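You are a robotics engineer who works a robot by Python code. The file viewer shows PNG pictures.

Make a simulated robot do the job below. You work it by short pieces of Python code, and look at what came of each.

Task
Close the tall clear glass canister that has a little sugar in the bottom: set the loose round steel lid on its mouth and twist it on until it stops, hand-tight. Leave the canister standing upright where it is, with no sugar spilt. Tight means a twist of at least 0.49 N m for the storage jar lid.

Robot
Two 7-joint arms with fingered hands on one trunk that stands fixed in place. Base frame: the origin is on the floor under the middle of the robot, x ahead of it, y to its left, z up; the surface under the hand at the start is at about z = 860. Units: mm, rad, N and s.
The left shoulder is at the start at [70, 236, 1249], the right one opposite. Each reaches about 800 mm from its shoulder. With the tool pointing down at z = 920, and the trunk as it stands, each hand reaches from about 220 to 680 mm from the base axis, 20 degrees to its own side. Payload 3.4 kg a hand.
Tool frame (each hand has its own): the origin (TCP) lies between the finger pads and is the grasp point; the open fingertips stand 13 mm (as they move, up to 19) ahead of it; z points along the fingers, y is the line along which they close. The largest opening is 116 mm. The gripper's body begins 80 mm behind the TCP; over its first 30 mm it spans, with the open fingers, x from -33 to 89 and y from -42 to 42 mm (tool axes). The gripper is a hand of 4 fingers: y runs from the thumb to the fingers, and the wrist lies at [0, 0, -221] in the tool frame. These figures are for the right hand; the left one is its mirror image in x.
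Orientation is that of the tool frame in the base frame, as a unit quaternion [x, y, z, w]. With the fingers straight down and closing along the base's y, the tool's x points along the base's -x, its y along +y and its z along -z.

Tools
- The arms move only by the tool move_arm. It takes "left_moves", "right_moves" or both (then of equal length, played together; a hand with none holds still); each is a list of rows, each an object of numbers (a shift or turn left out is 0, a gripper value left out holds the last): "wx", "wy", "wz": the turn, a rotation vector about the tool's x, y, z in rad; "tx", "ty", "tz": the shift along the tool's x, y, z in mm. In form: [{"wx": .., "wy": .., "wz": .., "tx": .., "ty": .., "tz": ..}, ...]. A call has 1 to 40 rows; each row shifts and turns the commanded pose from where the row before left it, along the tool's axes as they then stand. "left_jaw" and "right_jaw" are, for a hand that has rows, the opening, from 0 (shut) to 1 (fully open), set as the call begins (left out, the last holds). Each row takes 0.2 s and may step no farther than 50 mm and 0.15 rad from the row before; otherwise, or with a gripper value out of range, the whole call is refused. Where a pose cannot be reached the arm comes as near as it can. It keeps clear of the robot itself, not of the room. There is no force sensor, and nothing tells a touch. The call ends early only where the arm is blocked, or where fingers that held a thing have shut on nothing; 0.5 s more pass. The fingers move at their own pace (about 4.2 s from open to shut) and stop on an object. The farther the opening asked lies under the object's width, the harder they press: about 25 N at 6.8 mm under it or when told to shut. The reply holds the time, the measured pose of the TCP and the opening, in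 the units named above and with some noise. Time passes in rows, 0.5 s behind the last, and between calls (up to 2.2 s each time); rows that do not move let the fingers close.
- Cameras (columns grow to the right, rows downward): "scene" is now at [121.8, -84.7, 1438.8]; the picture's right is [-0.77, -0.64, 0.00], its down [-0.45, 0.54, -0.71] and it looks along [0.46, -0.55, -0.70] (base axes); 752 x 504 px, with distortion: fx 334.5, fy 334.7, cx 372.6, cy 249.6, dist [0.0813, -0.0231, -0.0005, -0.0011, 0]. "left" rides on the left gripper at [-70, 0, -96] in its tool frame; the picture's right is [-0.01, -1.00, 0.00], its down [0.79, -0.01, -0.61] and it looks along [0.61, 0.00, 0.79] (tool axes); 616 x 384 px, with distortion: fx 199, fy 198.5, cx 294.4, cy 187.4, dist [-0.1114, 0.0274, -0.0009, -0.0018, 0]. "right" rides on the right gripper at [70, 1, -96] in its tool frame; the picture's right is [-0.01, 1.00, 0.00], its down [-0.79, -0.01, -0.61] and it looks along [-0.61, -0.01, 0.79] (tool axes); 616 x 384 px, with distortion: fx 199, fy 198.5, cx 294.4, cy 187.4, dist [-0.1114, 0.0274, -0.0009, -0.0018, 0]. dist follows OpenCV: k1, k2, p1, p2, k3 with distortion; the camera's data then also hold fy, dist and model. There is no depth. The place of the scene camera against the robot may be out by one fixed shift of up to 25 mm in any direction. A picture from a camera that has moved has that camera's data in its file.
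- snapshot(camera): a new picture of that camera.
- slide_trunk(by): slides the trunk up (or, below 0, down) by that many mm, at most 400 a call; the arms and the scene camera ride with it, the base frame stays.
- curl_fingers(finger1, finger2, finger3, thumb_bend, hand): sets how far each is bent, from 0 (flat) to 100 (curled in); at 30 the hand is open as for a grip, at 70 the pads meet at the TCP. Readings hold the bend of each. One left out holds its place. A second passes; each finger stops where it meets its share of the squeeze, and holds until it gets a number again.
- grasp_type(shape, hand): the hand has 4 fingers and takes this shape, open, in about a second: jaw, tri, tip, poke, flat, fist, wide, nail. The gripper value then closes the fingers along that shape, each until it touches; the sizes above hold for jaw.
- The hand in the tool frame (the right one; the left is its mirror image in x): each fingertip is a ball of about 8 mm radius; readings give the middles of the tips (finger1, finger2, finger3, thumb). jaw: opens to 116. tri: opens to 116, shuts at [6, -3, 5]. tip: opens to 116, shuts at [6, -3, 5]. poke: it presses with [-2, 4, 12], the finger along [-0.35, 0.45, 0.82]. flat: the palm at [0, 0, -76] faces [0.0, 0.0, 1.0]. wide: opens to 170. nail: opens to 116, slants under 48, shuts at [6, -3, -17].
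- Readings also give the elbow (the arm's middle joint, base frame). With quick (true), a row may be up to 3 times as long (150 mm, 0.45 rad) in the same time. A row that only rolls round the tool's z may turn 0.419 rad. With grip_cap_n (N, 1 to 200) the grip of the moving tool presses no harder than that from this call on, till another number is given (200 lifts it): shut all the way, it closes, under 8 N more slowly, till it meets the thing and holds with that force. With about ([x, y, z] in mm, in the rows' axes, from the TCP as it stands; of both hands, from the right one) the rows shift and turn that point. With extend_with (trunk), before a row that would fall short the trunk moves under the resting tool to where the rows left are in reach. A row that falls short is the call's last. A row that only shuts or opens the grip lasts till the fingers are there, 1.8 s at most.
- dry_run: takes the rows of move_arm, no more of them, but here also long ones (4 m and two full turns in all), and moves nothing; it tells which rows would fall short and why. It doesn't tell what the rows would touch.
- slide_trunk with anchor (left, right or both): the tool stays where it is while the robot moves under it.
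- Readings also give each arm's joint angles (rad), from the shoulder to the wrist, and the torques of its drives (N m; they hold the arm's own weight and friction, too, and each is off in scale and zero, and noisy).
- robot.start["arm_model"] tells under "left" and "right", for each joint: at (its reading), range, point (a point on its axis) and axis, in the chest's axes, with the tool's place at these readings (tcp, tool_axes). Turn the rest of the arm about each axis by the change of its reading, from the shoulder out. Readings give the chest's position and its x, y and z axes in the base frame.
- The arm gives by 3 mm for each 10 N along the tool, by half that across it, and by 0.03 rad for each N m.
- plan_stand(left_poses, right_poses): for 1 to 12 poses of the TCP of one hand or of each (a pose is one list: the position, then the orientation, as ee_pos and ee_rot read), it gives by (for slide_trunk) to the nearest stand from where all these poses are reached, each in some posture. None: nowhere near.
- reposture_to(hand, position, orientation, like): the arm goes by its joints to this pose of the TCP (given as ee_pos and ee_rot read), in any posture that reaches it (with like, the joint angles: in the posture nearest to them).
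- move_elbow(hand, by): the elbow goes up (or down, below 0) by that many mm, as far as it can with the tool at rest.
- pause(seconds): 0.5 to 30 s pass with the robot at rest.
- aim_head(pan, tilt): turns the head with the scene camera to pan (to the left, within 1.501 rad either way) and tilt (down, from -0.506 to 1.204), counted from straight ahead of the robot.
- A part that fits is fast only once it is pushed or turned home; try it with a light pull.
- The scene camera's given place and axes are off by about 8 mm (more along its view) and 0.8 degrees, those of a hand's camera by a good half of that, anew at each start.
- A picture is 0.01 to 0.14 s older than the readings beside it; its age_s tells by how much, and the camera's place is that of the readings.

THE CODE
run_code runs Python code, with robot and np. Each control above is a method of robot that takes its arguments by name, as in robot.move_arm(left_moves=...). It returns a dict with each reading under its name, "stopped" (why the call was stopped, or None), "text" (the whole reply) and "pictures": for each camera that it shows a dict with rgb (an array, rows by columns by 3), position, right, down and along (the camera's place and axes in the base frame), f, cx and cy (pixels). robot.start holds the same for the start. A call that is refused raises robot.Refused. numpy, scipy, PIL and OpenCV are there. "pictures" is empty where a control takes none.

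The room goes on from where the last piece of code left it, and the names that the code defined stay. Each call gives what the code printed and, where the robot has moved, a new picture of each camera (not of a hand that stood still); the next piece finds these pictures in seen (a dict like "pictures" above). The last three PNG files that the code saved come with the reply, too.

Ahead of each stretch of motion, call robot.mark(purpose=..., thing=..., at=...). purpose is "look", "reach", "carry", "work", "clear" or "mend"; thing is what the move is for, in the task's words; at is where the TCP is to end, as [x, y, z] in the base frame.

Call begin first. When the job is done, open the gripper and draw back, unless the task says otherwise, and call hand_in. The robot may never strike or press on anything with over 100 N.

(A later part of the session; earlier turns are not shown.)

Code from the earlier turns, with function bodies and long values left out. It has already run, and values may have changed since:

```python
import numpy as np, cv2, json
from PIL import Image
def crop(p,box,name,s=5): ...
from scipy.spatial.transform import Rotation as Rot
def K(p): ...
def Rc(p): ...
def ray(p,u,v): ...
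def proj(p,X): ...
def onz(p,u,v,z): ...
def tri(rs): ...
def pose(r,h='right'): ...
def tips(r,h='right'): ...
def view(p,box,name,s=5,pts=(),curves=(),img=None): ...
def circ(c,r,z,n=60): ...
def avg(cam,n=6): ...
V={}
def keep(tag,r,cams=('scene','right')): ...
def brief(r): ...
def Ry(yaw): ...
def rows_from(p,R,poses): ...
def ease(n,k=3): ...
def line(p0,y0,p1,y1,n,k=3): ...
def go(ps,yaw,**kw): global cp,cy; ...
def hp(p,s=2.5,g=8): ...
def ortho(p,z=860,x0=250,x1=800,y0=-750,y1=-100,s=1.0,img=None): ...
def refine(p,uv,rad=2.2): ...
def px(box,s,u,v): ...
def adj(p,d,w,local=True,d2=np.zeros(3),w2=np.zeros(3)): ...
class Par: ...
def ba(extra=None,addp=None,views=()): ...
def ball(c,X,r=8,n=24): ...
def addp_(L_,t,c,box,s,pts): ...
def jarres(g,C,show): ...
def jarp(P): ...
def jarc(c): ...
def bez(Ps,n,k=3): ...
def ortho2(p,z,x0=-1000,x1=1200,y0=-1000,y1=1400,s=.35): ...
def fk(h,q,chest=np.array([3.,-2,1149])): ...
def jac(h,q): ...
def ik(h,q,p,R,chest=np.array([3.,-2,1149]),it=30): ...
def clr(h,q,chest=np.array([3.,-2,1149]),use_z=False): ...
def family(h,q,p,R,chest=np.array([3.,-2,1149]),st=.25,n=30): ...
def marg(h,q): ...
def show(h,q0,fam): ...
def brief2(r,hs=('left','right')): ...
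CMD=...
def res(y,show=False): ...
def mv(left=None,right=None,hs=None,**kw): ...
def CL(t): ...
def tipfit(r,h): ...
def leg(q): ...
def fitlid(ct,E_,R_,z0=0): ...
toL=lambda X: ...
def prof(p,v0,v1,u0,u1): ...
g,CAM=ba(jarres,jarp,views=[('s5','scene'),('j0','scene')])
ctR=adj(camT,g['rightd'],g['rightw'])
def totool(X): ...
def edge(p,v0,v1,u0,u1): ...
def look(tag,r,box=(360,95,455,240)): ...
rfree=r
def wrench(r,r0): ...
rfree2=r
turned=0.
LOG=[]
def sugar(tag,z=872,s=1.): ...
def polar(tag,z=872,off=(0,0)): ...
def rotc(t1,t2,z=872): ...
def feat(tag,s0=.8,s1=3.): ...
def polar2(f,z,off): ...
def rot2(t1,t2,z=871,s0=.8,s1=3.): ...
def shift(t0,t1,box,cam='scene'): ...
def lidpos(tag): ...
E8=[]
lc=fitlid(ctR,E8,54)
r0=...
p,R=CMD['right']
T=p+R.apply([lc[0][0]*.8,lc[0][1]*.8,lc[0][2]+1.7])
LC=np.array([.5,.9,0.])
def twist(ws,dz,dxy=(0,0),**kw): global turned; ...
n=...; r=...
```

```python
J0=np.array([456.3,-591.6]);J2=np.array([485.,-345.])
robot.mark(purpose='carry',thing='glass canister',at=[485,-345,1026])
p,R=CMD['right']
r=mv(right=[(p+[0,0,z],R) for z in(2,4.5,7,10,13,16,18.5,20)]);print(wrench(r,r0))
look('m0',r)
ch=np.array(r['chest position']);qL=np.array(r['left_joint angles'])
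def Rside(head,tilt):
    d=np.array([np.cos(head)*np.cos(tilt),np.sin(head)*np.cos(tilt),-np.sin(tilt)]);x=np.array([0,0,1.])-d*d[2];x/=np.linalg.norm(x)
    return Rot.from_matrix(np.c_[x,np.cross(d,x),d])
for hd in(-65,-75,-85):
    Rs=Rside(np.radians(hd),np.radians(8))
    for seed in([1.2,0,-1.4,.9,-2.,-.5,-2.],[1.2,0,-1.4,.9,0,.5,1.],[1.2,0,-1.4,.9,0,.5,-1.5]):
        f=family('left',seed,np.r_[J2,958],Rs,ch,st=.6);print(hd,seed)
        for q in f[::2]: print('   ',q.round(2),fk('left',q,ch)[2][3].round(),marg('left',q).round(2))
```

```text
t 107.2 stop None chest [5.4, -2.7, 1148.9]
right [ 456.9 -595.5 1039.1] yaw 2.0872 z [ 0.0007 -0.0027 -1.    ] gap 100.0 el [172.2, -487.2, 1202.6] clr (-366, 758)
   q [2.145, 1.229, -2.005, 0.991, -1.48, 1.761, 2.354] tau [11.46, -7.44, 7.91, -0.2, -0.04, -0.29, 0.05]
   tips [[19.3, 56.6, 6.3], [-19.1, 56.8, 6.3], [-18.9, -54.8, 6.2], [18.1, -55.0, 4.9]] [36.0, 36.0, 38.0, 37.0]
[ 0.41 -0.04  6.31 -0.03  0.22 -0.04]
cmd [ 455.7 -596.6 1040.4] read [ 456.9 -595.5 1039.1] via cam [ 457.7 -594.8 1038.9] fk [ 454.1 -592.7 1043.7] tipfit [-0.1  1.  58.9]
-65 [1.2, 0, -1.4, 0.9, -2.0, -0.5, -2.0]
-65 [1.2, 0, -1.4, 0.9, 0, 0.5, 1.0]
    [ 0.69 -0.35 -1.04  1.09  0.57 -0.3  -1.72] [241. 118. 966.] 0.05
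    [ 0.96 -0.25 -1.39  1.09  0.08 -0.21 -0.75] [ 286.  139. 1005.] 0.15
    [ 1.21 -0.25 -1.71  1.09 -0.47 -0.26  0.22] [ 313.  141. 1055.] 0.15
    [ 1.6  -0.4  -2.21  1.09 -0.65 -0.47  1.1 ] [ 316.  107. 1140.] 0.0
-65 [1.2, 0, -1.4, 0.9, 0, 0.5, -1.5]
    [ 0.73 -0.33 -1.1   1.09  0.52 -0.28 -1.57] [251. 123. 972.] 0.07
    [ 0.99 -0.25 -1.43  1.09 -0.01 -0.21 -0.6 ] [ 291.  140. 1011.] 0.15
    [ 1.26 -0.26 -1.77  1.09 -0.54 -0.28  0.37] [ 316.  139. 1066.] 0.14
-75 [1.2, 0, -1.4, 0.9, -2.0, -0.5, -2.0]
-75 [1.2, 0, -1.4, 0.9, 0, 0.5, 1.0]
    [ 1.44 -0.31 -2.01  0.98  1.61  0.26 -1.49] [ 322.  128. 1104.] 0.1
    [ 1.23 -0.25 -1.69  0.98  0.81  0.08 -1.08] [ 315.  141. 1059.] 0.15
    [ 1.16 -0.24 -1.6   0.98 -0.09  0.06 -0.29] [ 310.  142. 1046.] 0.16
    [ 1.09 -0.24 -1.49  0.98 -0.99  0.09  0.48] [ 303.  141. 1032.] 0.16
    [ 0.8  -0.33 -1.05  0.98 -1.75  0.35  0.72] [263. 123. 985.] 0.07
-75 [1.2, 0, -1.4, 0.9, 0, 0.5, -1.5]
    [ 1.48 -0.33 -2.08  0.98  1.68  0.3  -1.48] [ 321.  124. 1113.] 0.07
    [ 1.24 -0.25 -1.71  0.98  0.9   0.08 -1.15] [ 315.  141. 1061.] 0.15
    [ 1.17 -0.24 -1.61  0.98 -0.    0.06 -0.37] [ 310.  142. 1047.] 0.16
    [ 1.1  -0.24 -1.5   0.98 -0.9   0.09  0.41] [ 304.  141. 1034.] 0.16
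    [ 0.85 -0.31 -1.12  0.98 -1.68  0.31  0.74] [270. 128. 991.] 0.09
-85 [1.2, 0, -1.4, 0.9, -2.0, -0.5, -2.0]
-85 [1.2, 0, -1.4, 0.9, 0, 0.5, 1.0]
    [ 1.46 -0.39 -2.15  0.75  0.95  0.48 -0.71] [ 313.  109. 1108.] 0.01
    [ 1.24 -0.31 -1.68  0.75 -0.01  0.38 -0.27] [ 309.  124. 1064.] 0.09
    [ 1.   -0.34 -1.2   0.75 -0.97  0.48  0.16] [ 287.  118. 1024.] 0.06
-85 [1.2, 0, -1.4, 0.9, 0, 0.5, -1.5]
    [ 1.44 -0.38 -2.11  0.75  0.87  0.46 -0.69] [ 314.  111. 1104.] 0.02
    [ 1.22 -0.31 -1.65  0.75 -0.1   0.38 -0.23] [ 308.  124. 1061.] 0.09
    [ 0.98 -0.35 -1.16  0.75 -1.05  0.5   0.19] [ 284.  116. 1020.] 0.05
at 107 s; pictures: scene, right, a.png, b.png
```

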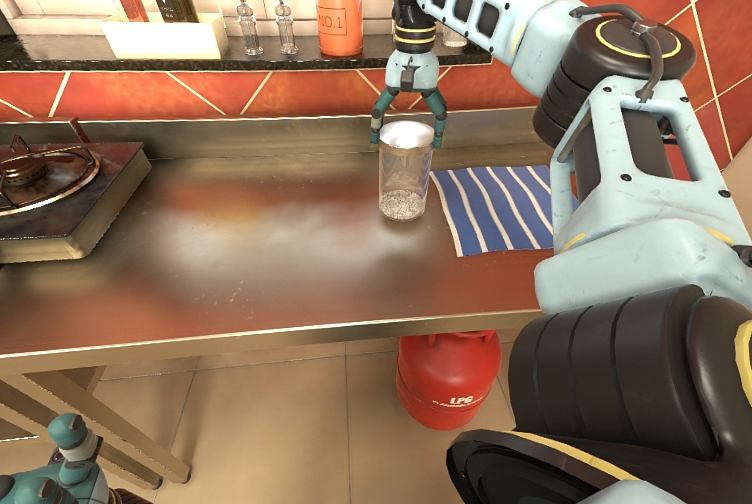

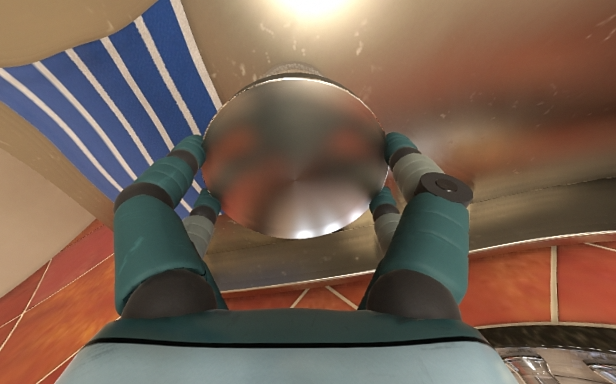

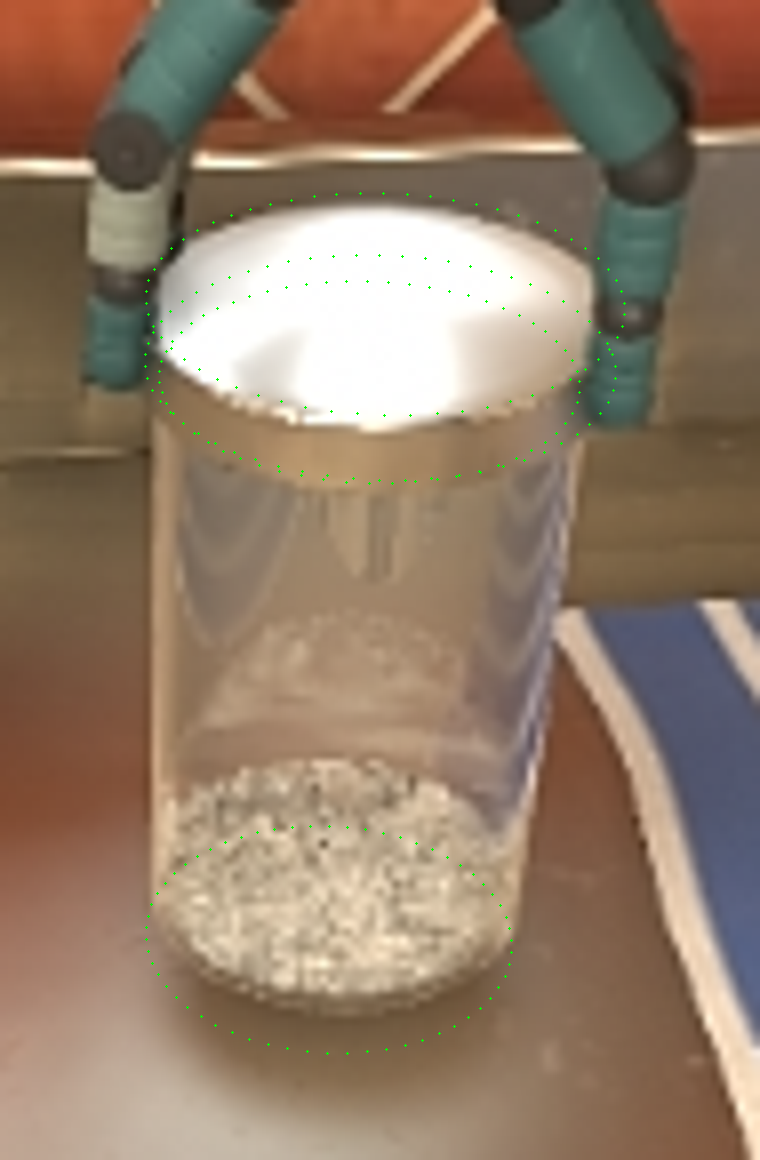

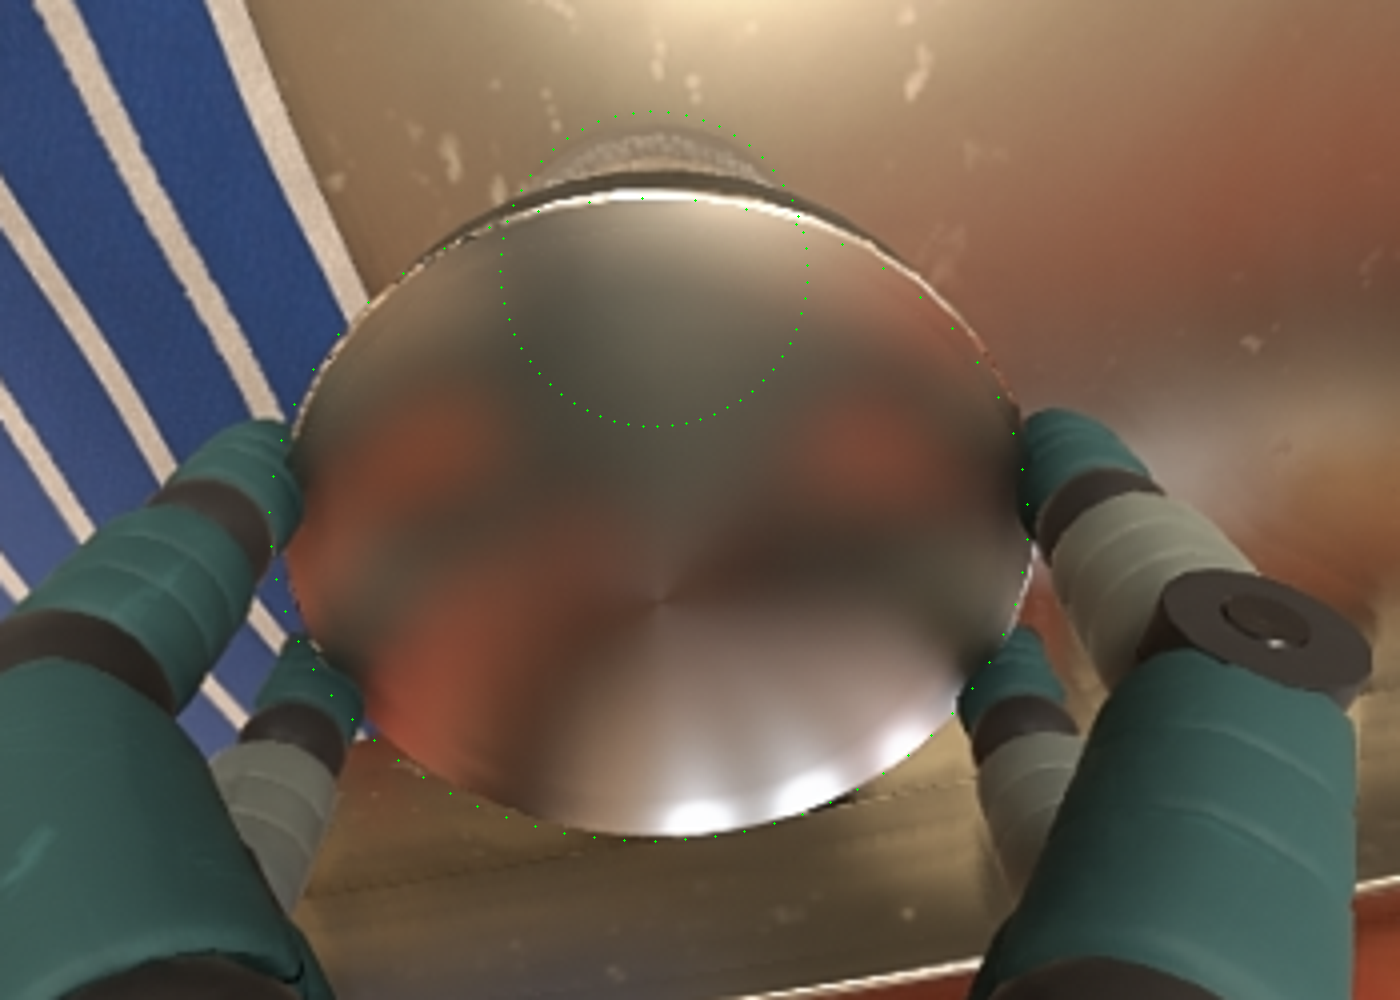

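```python
hd=np.radians(-63);Rs=Rside(hd,np.radians(8));dv=np.array([np.cos(hd),np.sin(hd),0]);J2=np.array([490.,-345.])
GZ=960;PG=np.r_[J2,GZ]+dv*1.0;PP=PG-dv*110+[0,0,8]
qG,_=ik('left',[1.,-.25,-1.45,1.09,-.1,-.21,-.6],PG,Rs,ch);qP,e=ik('left',qG,PP,Rs,ch);print(qG.round(2),qP.round(2),e)
for q in family('left',qP,PP,Rs,ch,st=.5): print('   ',q.round(2),fk('left',q,ch)[2][3].round(),marg('left',q).round(2))
HP=np.array([[x,y,z] for x in(-33,33) for y in(-80,80) for z in(13,-45)]+[[x,y,z] for x in(-95,) for y in(-25,25) for z in(-80,-130)]+[[60,y,z] for y in(-20,20) for z in(-110,-150)]+[[50*np.cos(t),50*np.sin(t),z] for t in np.arange(0,6.28,.785) for z in(-170,-250)])
def tclr(p,R):
    X=p+R.apply(HP);return np.hypot(np.maximum((642-(X[:,0]-X[:,1]))/1.414,0),np.maximum(X[:,2]-861,0)).min()
pl,Rl=CMD['left'];N=32;e=ease(N,4)
d0=pl-fk('left',qL,ch)[0];dR=(Rl*fk('left',qL,ch)[1].inv()).as_rotvec()
def mk(qP):
    Q=[]
    for s in e:
        sv=np.full(7,s);sv[5]=1-(1-s)**1.5;sv[4]=s**1.6;sv[6]=1-(1-s)**1.3;Q.append(qL+(qP-qL)*sv)
    Ps=[fk('left',q,ch)[:2] for q in Q];return [(p+d0*(1-s),Rot.from_rotvec(dR*(1-s))*R) for (p,R),s in zip(Ps,e)]
Ps=mk(qP)
pr,Rr=CMD['right'];TR=np.r_[J2+[-1,-2],1035]
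psR=[(pr+(TR-pr)*s,Rr*Rot.from_rotvec([0,0,-3.8*s])) for s in e]
rw=rows_from(pl,Rl,Ps);print(max(np.linalg.norm([x['tx'],x['ty'],x['tz']]) for x in rw),max(np.linalg.norm([x['wx'],x['wy'],x['wz']]) for x in rw))
print([(tuple(int(v) for v in p),int(tclr(p,R))) for p,R in Ps[::3]],tclr(PG,Rs),tclr(PP,Rs))
print(robot.dry_run(left_moves=rows_from(pl,Rl,Ps+[(PP+(PG-PP)*s,Rs) for s in(.25,.5,.75,1)]),right_moves=rows_from(pr,Rr,psR+[psR[-1]]*4))['text'])
```

```text
[ 0.98 -0.27 -1.41  1.08 -0.07 -0.24 -0.56] [ 0.9   0.15 -1.43  1.72 -0.07 -0.46 -0.57] 1.273834507121088e-07
    [ 0.15 -0.26 -0.76  1.72  0.49 -0.67 -2.09] [133. 145. 896.] 0.14
    [ 0.35 -0.09 -0.92  1.72  0.41 -0.57 -1.73] [181. 188. 901.] 0.31
    [ 0.54  0.03 -1.09  1.72  0.28 -0.5  -1.35] [224. 218. 920.] 0.43
    [ 0.72  0.11 -1.26  1.72  0.11 -0.46 -0.96] [261. 237. 948.] 0.51
    [ 0.9   0.15 -1.43  1.72 -0.07 -0.46 -0.57] [291. 248. 983.] 0.55
    [ 1.1   0.16 -1.61  1.72 -0.25 -0.48 -0.19] [ 317.  250. 1023.] 0.56
    [ 1.31  0.13 -1.8   1.72 -0.39 -0.55  0.19] [ 337.  243. 1072.] 0.53
    [ 1.54  0.05 -2.01  1.72 -0.47 -0.64  0.54] [ 347.  224. 1128.] 0.45
    [ 1.77 -0.09 -2.22  1.72 -0.5  -0.75  0.88] [ 341.  189. 1185.] 0.31
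    [ 1.99 -0.29 -2.4   1.72 -0.46 -0.88  1.21] [ 316.  140. 1234.] 0.12
16.619620899687643 0.15046923525573197
[((376, 26, 1060), 155), ((392, -6, 1070), 142), ((423, -43, 1077), 125), ((457, -74, 1075), 115), ((488, -102, 1063), 111), ((511, -128, 1044), 87), ((521, -154, 1020), 67), ((516, -181, 997), 42), ((497, -208, 979), 37), ((468, -232, 970), 44), ((443, -246, 968), 51)] 16.05838154635603 53.15042995157261
every row is in reach
left fingertips at the last pose, as now bent (base frame): [[430.0, -381.0, 944.0], [432.0, -385.0, 982.0], [550.0, -325.0, 981.0], [548.0, -321.0, 945.0]]
right fingertips at the last pose, as now bent (base frame): [[485.0, -406.0, 1027.0], [450.0, -391.0, 1027.0], [494.0, -288.0, 1028.0], [528.0, -303.0, 1028.0]]
at 107 s; pictures: scene
```

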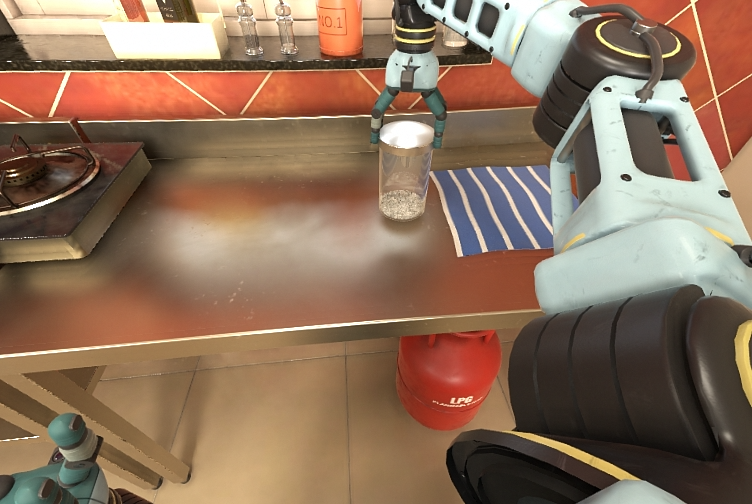

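```python
N=34;e=ease(N,4);Ps=mk(qP)
eR=ease(28,4);psR=[(pr+(TR-pr)*s,Rr*Rot.from_rotvec([0,0,-3.6*s])) for s in eR]
psR+=[(np.r_[TR[:2],z],psR[-1][1]) for z in(1033.5,1031.5,1029.8,1028.3,1027.3,1026.8)]
d=robot.dry_run(left_moves=rows_from(pl,Rl,Ps),right_moves=rows_from(pr,Rr,psR));print(d['text'])
if 'every row' in d['text']:
    robot.mark(purpose='carry',thing='glass canister',at=[490,-345,1026])
    r=mv(left=Ps,right=psR);print([k for k in r if 'reach' in k],tipfit(r,'right'))
    keep('m1',r,('scene','right','left'))
    p,R=pose(r);JC=(p+R.apply([.5,.9,0]))[:2];print(JC)
    def jc(c,J): return [proj(c,circ(J,50,z)) for z in(862,1012)]+[proj(c,circ(J,54,1012.3)),proj(c,circ(J,54,1027.3))]
    c=CL('m1');view(c,(100,0,500,384),'a.png',3,curves=jc(c,JC))
    c=CAM('m1','scene');view(c,(130,60,430,360),'b.png',4,curves=jc(c,JC))
    view(V['m1']['right'],(130,30,480,280),'c.png',4,curves=[proj(ctR,circ([-.2,-.5],54,-2.3))])
```

```text
every row is in reach
left fingertips at the last pose, as now bent (base frame): [[381.0, -282.0, 952.0], [383.0, -287.0, 990.0], [501.0, -227.0, 989.0], [499.0, -223.0, 953.0]]
right fingertips at the last pose, as now bent (base frame): [[474.0, -404.0, 1019.0], [442.0, -383.0, 1019.0], [505.0, -290.0, 1020.0], [536.0, -311.0, 1020.0]]
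t 115.2 stop None chest [3.3, -1.2, 1148.9]
left [ 439.2 -249.2  972.3] yaw -1.1033 z [ 0.449  -0.8834 -0.1343] gap 116.3 el [284.8, 246.9, 977.1] clr (-109, 286)
   q [0.885, 0.141, -1.401, 1.724, -0.049, -0.461, -0.621] tau [9.26, -2.32, 3.82, 3.6, -0.6, 0.56, 0.09]
   tips [[-18.8, 66.6, 5.5], [19.1, 66.2, 5.0], [18.7, -65.8, 5.4], [-17.7, -65.9, 4.9]] [30.0, 30.0, 30.0, 27.0]
right [ 490.1 -345.  1026. ] yaw -0.5967 z [-0.0006 -0.0019 -1.    ] gap 100.1 el [210.7, -464.6, 1210.5] clr (-241, 757)
   q [2.046, 1.082, -1.876, 1.611, -1.353, 1.679, -0.466] tau [11.88, -3.48, 9.0, -1.33, 0.03, -0.35, 0.02]
   tips [[19.3, 56.6, 6.3], [-19.1, 56.8, 6.3], [-18.9, -54.8, 6.2], [18.1, -55.0, 4.9]] [36.0, 36.0, 38.0, 37.0]
[] (array([-0.1,  1. , 58.9]), array([-0.,  0., -0.,  0.]))
[ 490.00786966 -346.02543061]
at 115 s; pictures: scene, right, left, a.png, b.png, c.png
```

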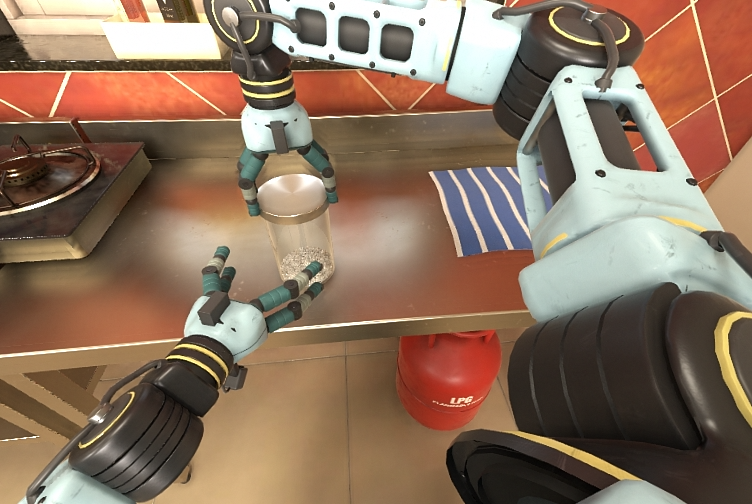

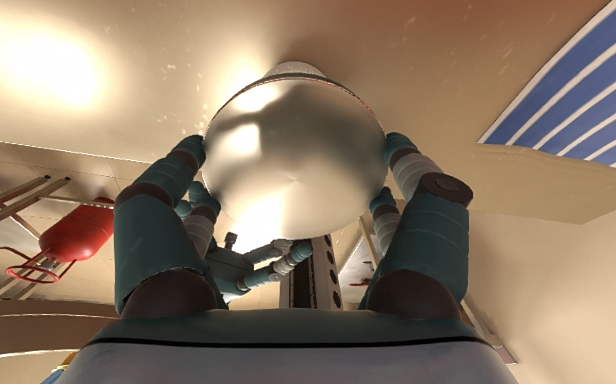

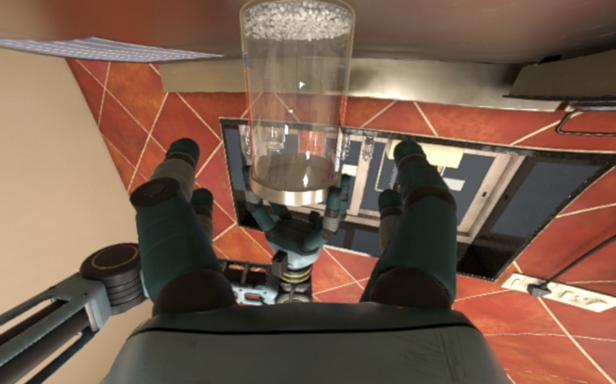

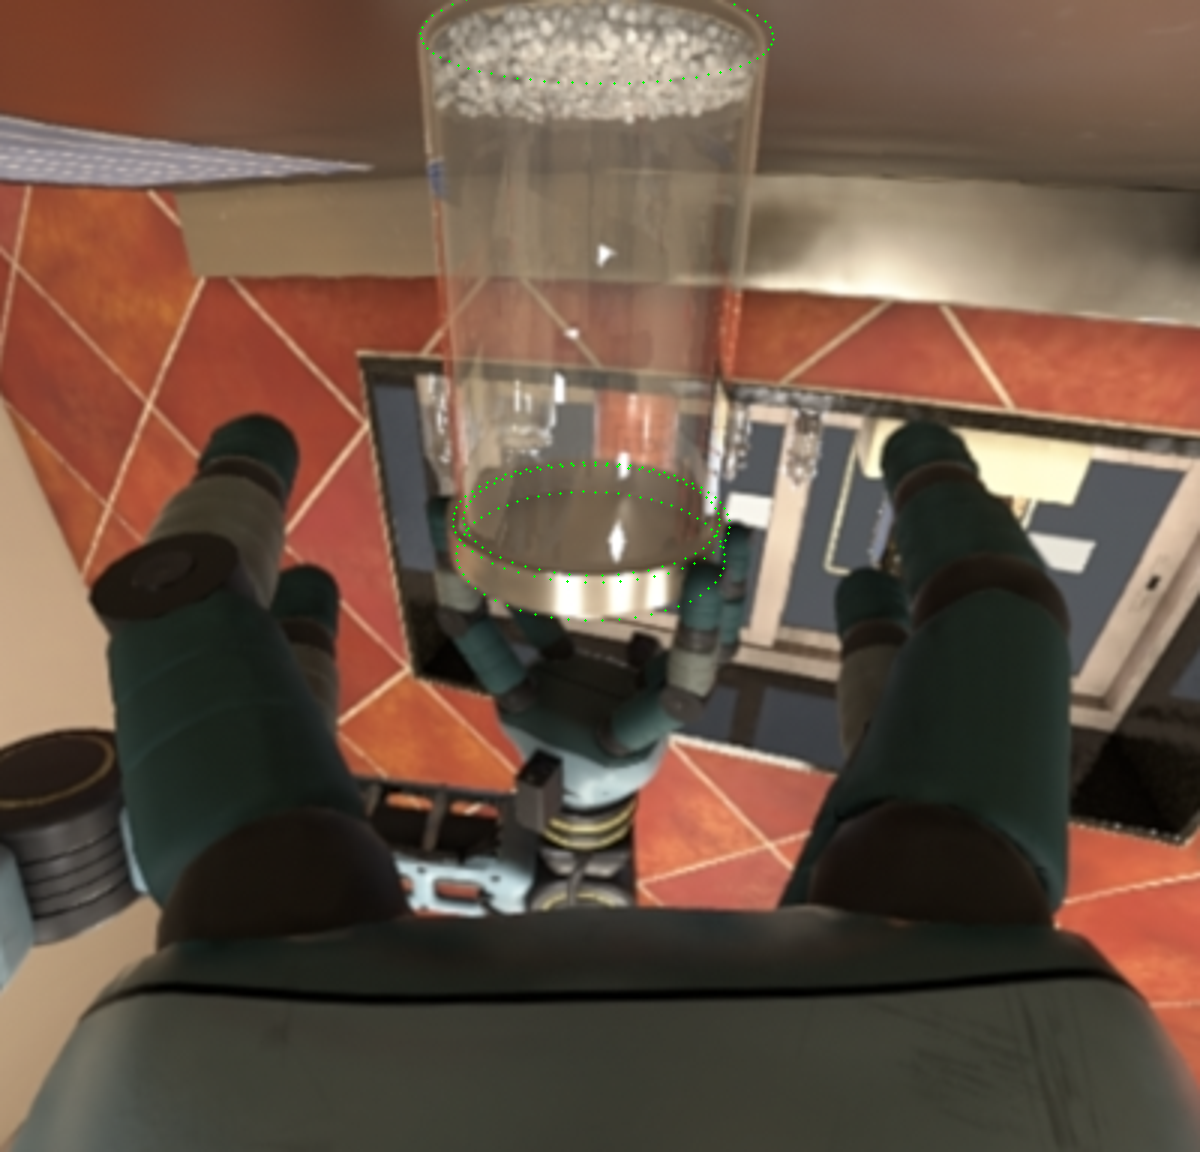

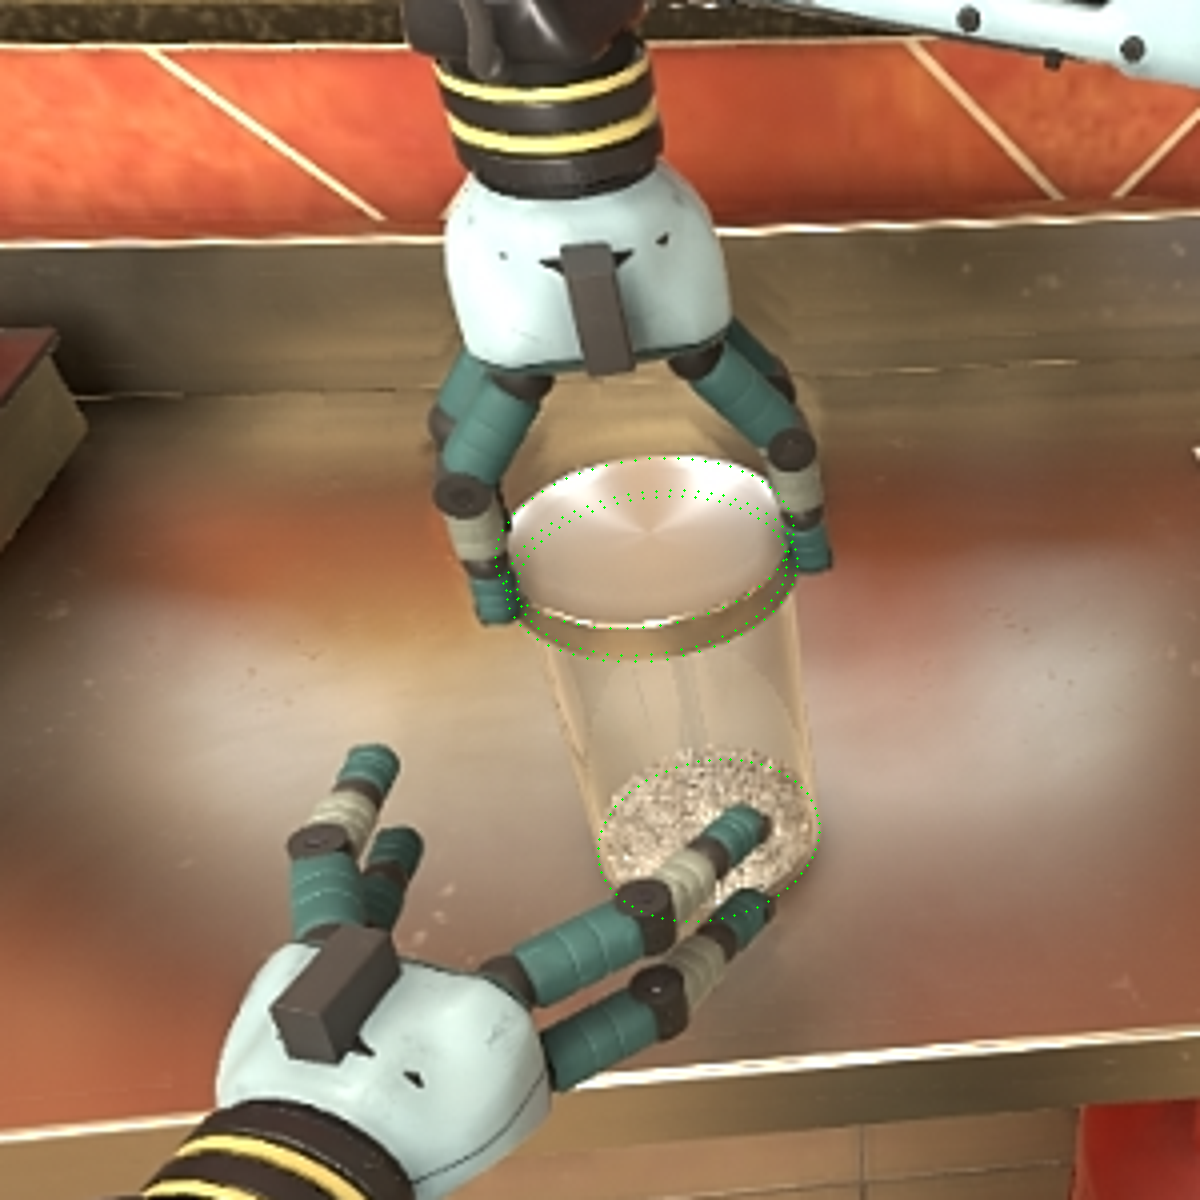

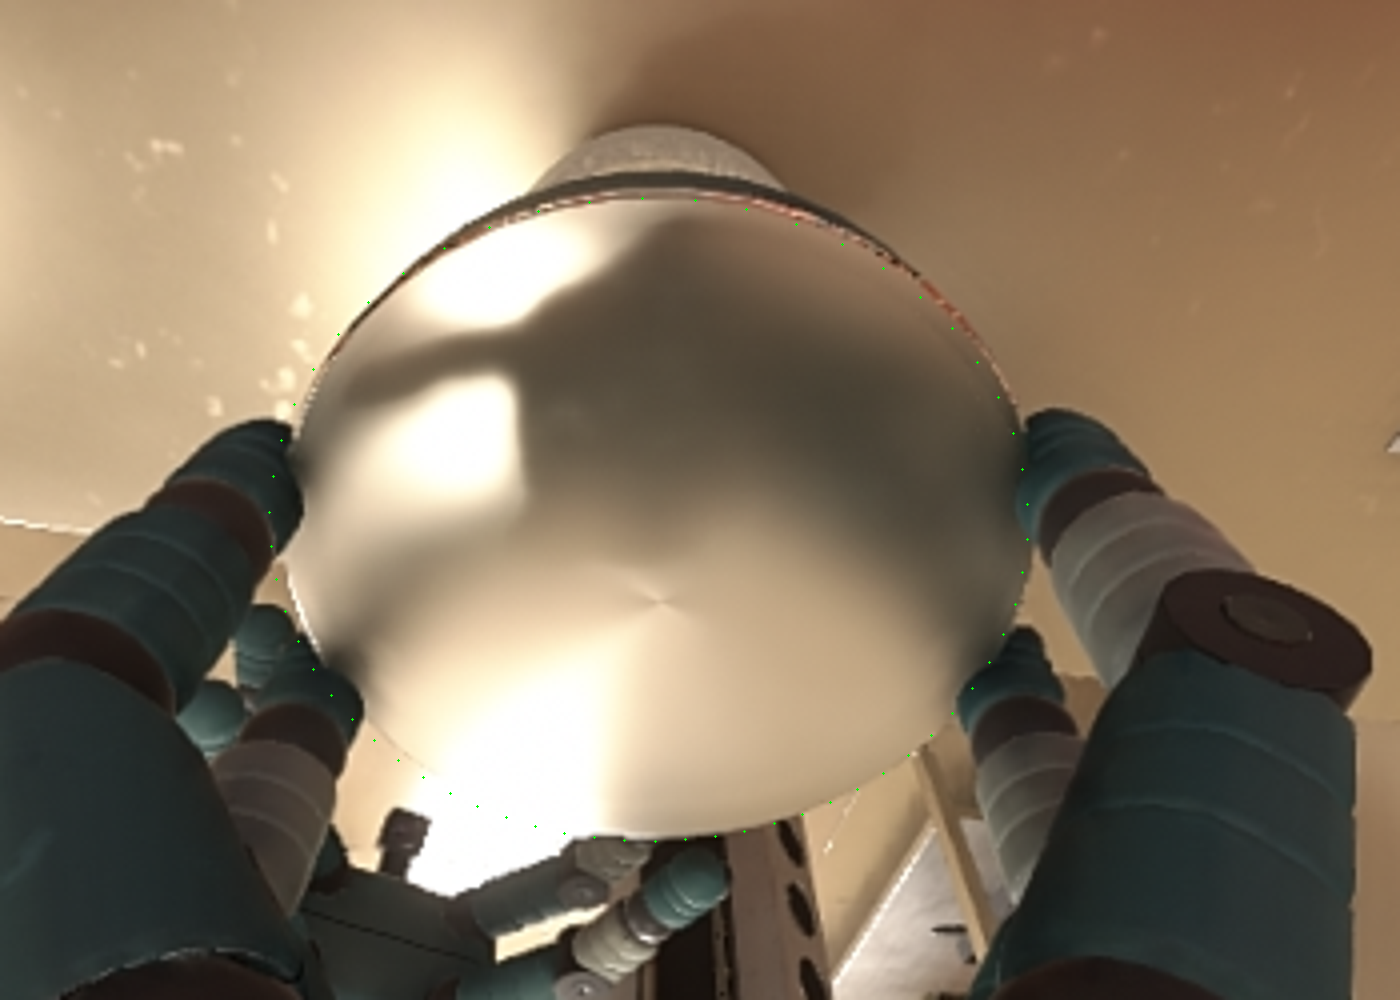

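```python
pL_,RL_=pose(r,'left');cs=CAM('m1','scene');crr=CAM('m1','right')
def onplane(c,q,p,R,y=0):
    o,d=ray(c,*q);o=R.inv().apply(o-p);d=R.inv().apply(d);return o+d*(y-o[1])/d[1]
print('box front top (scene)',onplane(cs,px((130,60),4,368,928),pL_,RL_).round(),'back top',onplane(cs,px((130,60),4,297,1013),pL_,RL_).round())
X,er=tri([ray(cs,*px((130,60),4,368,928)),ray(crr,*px((130,30),4,408,812))]);print(RL_.inv().apply(X-pL_).round(),er)
# right hand's camera housing and box seen side-on earlier (mirror of left)
p_,R_=pose(V['s5']['r']);c5=CAM('s6','scene')
for n,uv in(('cam outer',(307,122)),('cam top',(325,100)),('cable',(325,88)),('cam low',(347,157)),('box low outer',(565,158)),('box top outer',(557,101))):
    print(n,onplane(c5,px((0,0),2,*uv),p_,R_,-8).round())
print('jar in left tool',RL_.inv().apply(np.r_[JC,960]-pL_).round(1),CMD['left'][0])
```

```text
box front top (scene) [ 48.   0. -90.] back top [  48.    0. -121.]
[ -7. -25. -40.] [np.float64(17.307898826848103), np.float64(17.307898826848124)]
cam outer [  91.   -8. -118.]
cam top [  77.   -8. -129.]
cable [  74.   -8. -135.]
cam low [ 77.  -8. -99.]
box low outer [-52.  -8. -94.]
box top outer [ -53.   -8. -126.]
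jar in left tool [  2.5  -1.4 110. ] [ 440.51497343 -247.88018348  968.00001315]
at 115 s; pictures: none, as the robot has not moved
```

```python
pl,Rl=CMD['left'];T=pl+dv*108.5+Rl.apply([0,-.8,0])+[0,0,-15]
robot.mark(purpose='reach',thing='glass canister',at=[490,-346,957])
ps=[(pl+(T-pl)*s,Rl) for s in ease(9,3)]
d=robot.dry_run(left_moves=rows_from(pl,Rl,ps));print(d['text'])
if 'every row' in d['text']:
    r=mv(left=ps,hs=['left','right']);pL_,RL_=pose(r,'left');j=RL_.inv().apply(np.r_[JC,957]-pL_);print(j,[k for k in r if 'reach' in k])
    if abs(j[1])<3.5 and abs(j[2])<5 and not r['stopped']:
        r=mv(left=[ps[-1]]*4,hs=['left','right'],left_jaw=.75,grip_cap_n=16)
    keep('m2',r,('scene','right','left'))
    c=CL('m2');view(c,(100,0,500,384),'a.png',3,curves=jc(c,JC))
    c=CAM('m2','scene');view(c,(130,60,430,360),'b.png',4,curves=jc(c,JC))
```

```text
every row is in reach
left fingertips at the last pose, as now bent (base frame): [[431.0, -378.0, 937.0], [433.0, -383.0, 975.0], [551.0, -323.0, 974.0], [548.0, -319.0, 938.0]]
t 117.4 stop None chest [3.1, -2.0, 1148.5]
left [ 487.8 -346.   955.9] yaw -1.1052 z [ 0.4456 -0.8851 -0.1343] gap 116.3 el [280.9, 138.5, 1003.2] clr (-211, 287)
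   q [0.946, -0.264, -1.382, 1.093, -0.065, -0.236, -0.62] tau [10.22, -4.6, 3.25, 3.44, -0.39, 0.46, -0.01]
   tips [[-18.8, 66.6, 5.5], [19.1, 66.2, 5.0], [18.7, -65.8, 5.4], [-17.7, -65.9, 4.9]] [30.0, 30.0, 30.0, 27.0]
right [ 490.1 -345.1 1026. ] yaw -0.5967 z [-0.0006 -0.0019 -1.    ] gap 100.1 el [210.7, -464.6, 1210.5] clr (-241, 758)
   q [2.047, 1.08, -1.876, 1.613, -1.353, 1.679, -0.464] tau [11.93, -4.07, 8.99, -1.22, -0.03, -0.33, 0.01]
   tips [[19.3, 56.6, 6.3], [-19.1, 56.8, 6.3], [-18.9, -54.8, 6.2], [18.1, -55.0, 4.9]] [36.0, 36.0, 38.0, 37.0]
[ 1.22623612 -1.96077526  0.85851066] []
t 118.7 stop None chest [2.9, -1.9, 1148.5]
left [ 487.9 -345.5  955.7] yaw -1.0982 z [ 0.4483 -0.8836 -0.1356] gap 103.1 el [278.4, 139.3, 1001.6] clr (-211, 287)
   q [0.948, -0.262, -1.384, 1.093, -0.063, -0.236, -0.618] tau [10.03, -5.01, 3.06, 3.44, -0.34, 0.77, -0.01]
   tips [[-19.0, 54.1, 6.9], [19.3, 54.8, 6.7], [17.8, -55.3, 5.8], [-17.6, -55.8, 6.5]] [38.0, 38.0, 37.0, 35.0]
right [ 490.3 -345.5 1026. ] yaw -0.5948 z [-0.0031 -0.0032 -1.    ] gap 99.1 el [209.4, -464.8, 1212.0] clr (-242, 757)
   q [2.046, 1.079, -1.876, 1.607, -1.353, 1.681, -0.469] tau [12.26, -4.3, 8.98, -1.31, -0.08, -0.76, 0.09]
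   tips [[18.7, 57.6, 5.6], [-19.1, 56.8, 6.3], [-18.9, -54.8, 6.2], [19.0, -55.0, 5.2]] [36.0, 36.0, 38.0, 37.0]
at 119 s; pictures: scene, left, a.png, b.png
```

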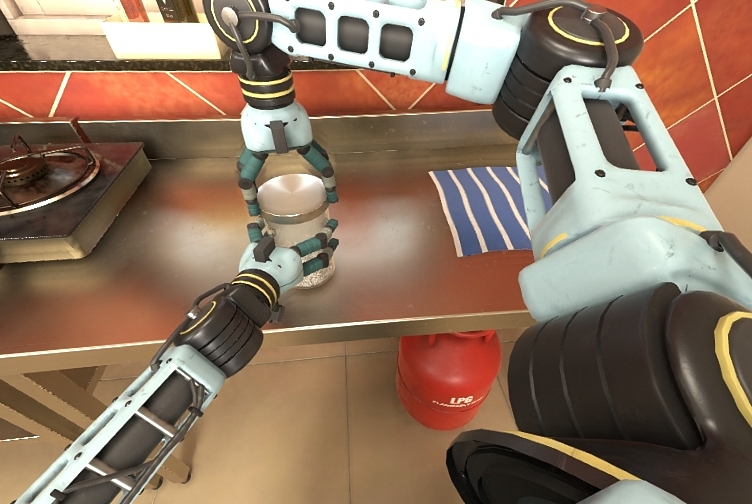

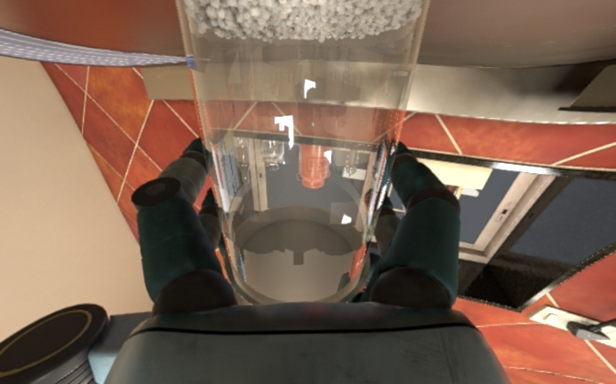

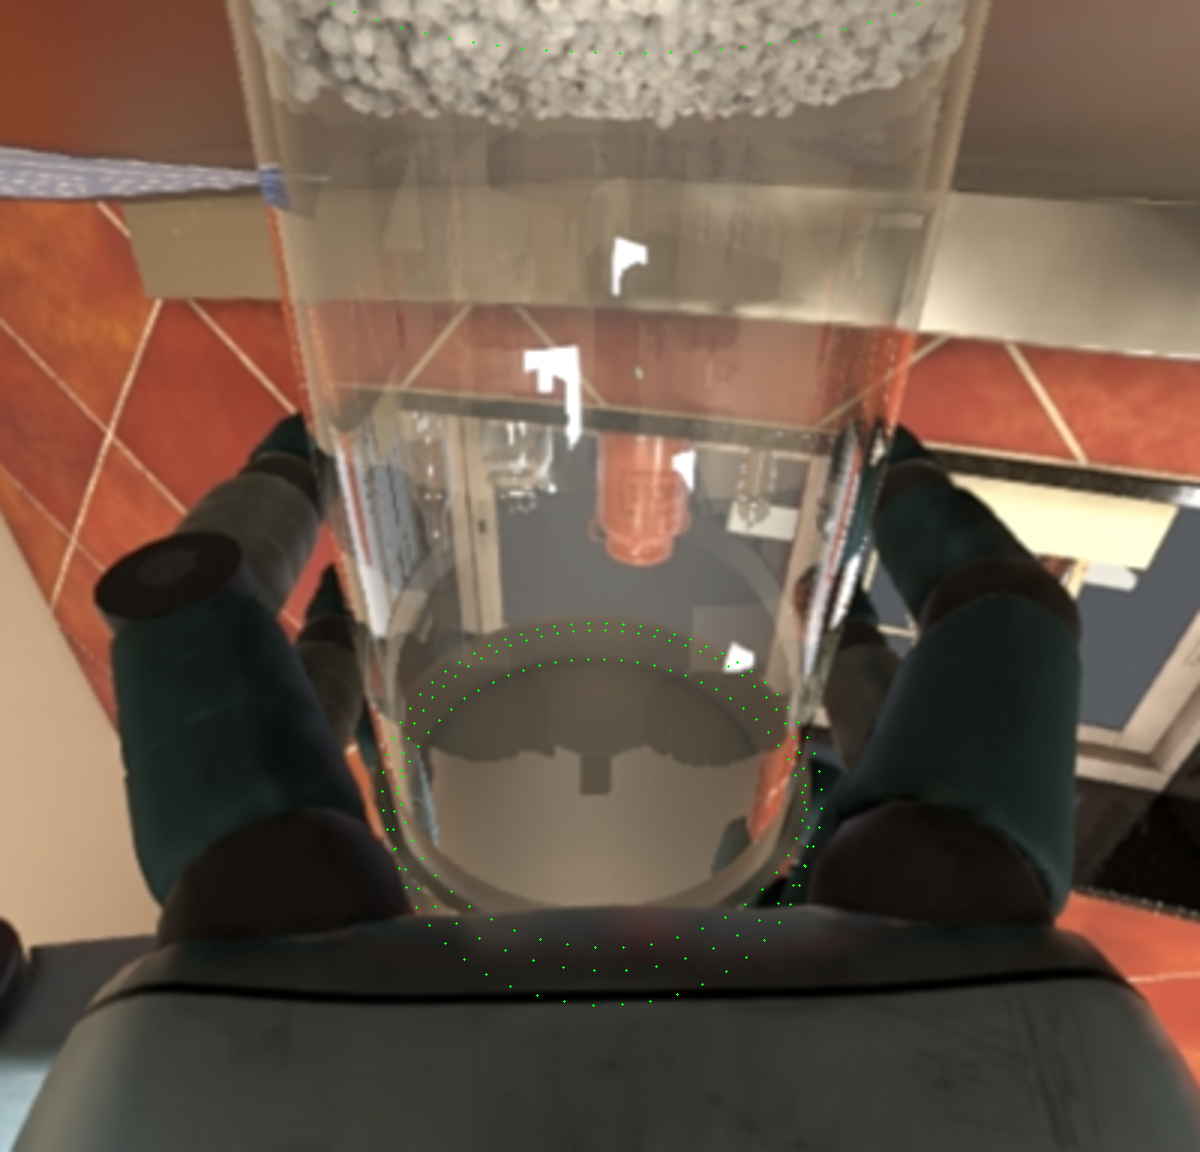

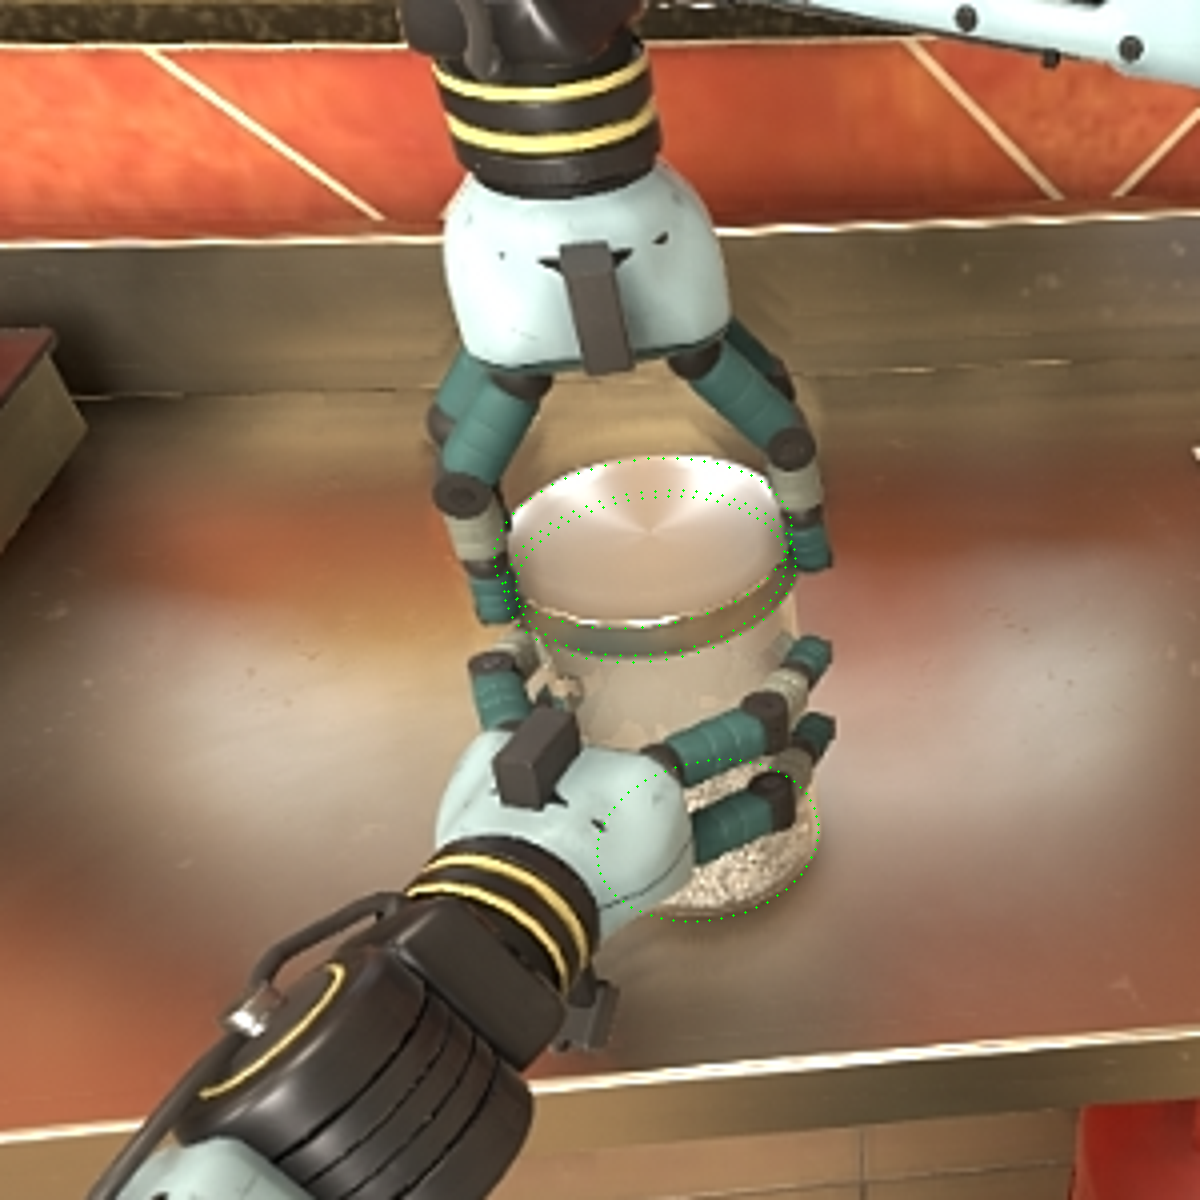

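```python
robot.mark(purpose='work',thing='round steel lid',at=[490,-345,1026])
r0={'right_joint torques':np.array([11.9,-3.9,9.0,-1.3,0,-.34,.02])};rL0=r
LC=np.array([.3,.9,0.]);n=0
while n<4 and not r['stopped'] and r['right_joint torques'][6]<.6:
    w=.12 if n==0 or r['right_joint torques'][6]>.33 else .25
    r=twist([w/2,w/2],1.5 if n==0 else .15,hs=['left','right']);n+=1
keep('m3',r,('scene','right','left'))
view(V['m3']['right'],(130,30,480,280),'a.png',4,curves=[proj(ctR,circ([-.2,-.5],54,-2.3))])
Image.fromarray(np.vstack([view(V[t]['left'],(170,0,440,60),'b.png',5) for t in('m2','m3')])).save('b.png')
```

```text
t 119.5 stop None chest [2.7, -1.7, 1148.6]
left [ 487.7 -345.6  955.4] yaw -1.1219 z [ 0.4418 -0.8871 -0.1338] gap 103.0 el [283.1, 140.6, 1002.8] clr (-210, 287)
   q [0.956, -0.258, -1.391, 1.091, -0.052, -0.227, -0.618] tau [10.39, -4.54, 2.62, 3.37, -0.14, 0.64, 0.11]
   tips [[-19.0, 54.1, 6.9], [18.5, 53.7, 6.5], [17.8, -55.3, 5.8], [-17.6, -55.8, 6.5]] [38.0, 38.0, 37.0, 35.0]
right [ 489.9 -345.1 1025.7] yaw -0.7086 z [-0.0019  0.0007 -1.    ] gap 98.9 el [209.4, -464.8, 1212.0] clr (-243, 757)
   q [2.044, 1.079, -1.876, 1.606, -1.349, 1.681, -0.36] tau [10.99, -3.44, 8.56, -1.49, 0.11, -0.85, 0.41]
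   tips [[18.7, 57.6, 5.6], [-18.7, 57.9, 5.8], [-18.9, -54.8, 6.2], [19.2, -53.9, 4.4]] [36.0, 36.0, 38.0, 37.0]
turned 10.43 lag 0.0085 dz 0.4 wrench [ 0.91  0.73 -2.71  0.22 -0.17 -0.39] []
t 120.3 stop None chest [2.6, -1.6, 1148.6]
left [ 487.5 -345.5  955.4] yaw -1.1292 z [ 0.4344 -0.8904 -0.1357] gap 103.0 el [284.0, 140.4, 1007.6] clr (-210, 287)
   q [0.962, -0.258, -1.396, 1.089, -0.045, -0.22, -0.618] tau [10.67, -4.46, 2.63, 2.98, -0.07, 0.39, 0.24]
   tips [[-19.0, 54.1, 6.9], [18.5, 53.7, 6.5], [17.8, -55.3, 5.8], [-17.6, -55.8, 6.5]] [38.0, 38.0, 37.0, 35.0]
right [ 489.8 -345.1 1025.6] yaw -0.8208 z [ 0.  0. -1.] gap 98.9 el [213.8, -466.1, 1213.1] clr (-242, 757)
   q [2.044, 1.082, -1.874, 1.611, -1.353, 1.679, -0.243] tau [10.41, -4.0, 8.35, -1.25, 0.2, -0.68, 0.57]
   tips [[18.7, 57.6, 5.6], [-18.7, 57.9, 5.8], [-18.9, -54.5, 5.9], [19.2, -53.9, 4.4]] [36.0, 36.0, 38.0, 37.0]
turned 10.55 lag 0.0163 dz 0.5 wrench [ 0.8   2.04 -3.24 -0.05  0.   -0.55] []
t 121.1 stop None chest [2.2, -2.5, 1148.6]
left [ 487.4 -345.5  955.4] yaw -1.1363 z [ 0.4265 -0.8947 -0.1327] gap 103.0 el [284.0, 139.7, 1006.8] clr (-210, 288)
   q [0.969, -0.257, -1.403, 1.086, -0.038, -0.211, -0.616] tau [11.44, -4.72, 3.01, 3.31, -0.12, 0.47, 0.2]
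   tips [[-19.0, 54.1, 6.9], [18.5, 53.7, 6.5], [17.8, -55.3, 5.8], [-17.6, -55.8, 6.5]] [38.0, 38.0, 37.0, 35.0]
right [ 490.3 -346.  1025.1] yaw -0.9398 z [ 0.0035 -0.0063 -1.    ] gap 98.8 el [208.6, -463.1, 1209.1] clr (-242, 758)
   q [2.072, 1.079, -1.913, 1.613, -1.344, 1.663, -0.127] tau [9.35, -3.8, 7.45, -2.05, -0.23, -0.81, 0.77]
   tips [[18.7, 57.6, 5.6], [-18.7, 57.9, 5.8], [-18.9, -54.5, 5.9], [18.5, -54.3, 5.4]] [36.0, 36.0, 38.0, 37.0]
turned 10.67 lag 0.0173 dz 0.1 wrench [ 3.61  0.77 -5.66 -0.08  0.29 -0.75] []
at 121 s; pictures: scene, right, a.png, b.png
```

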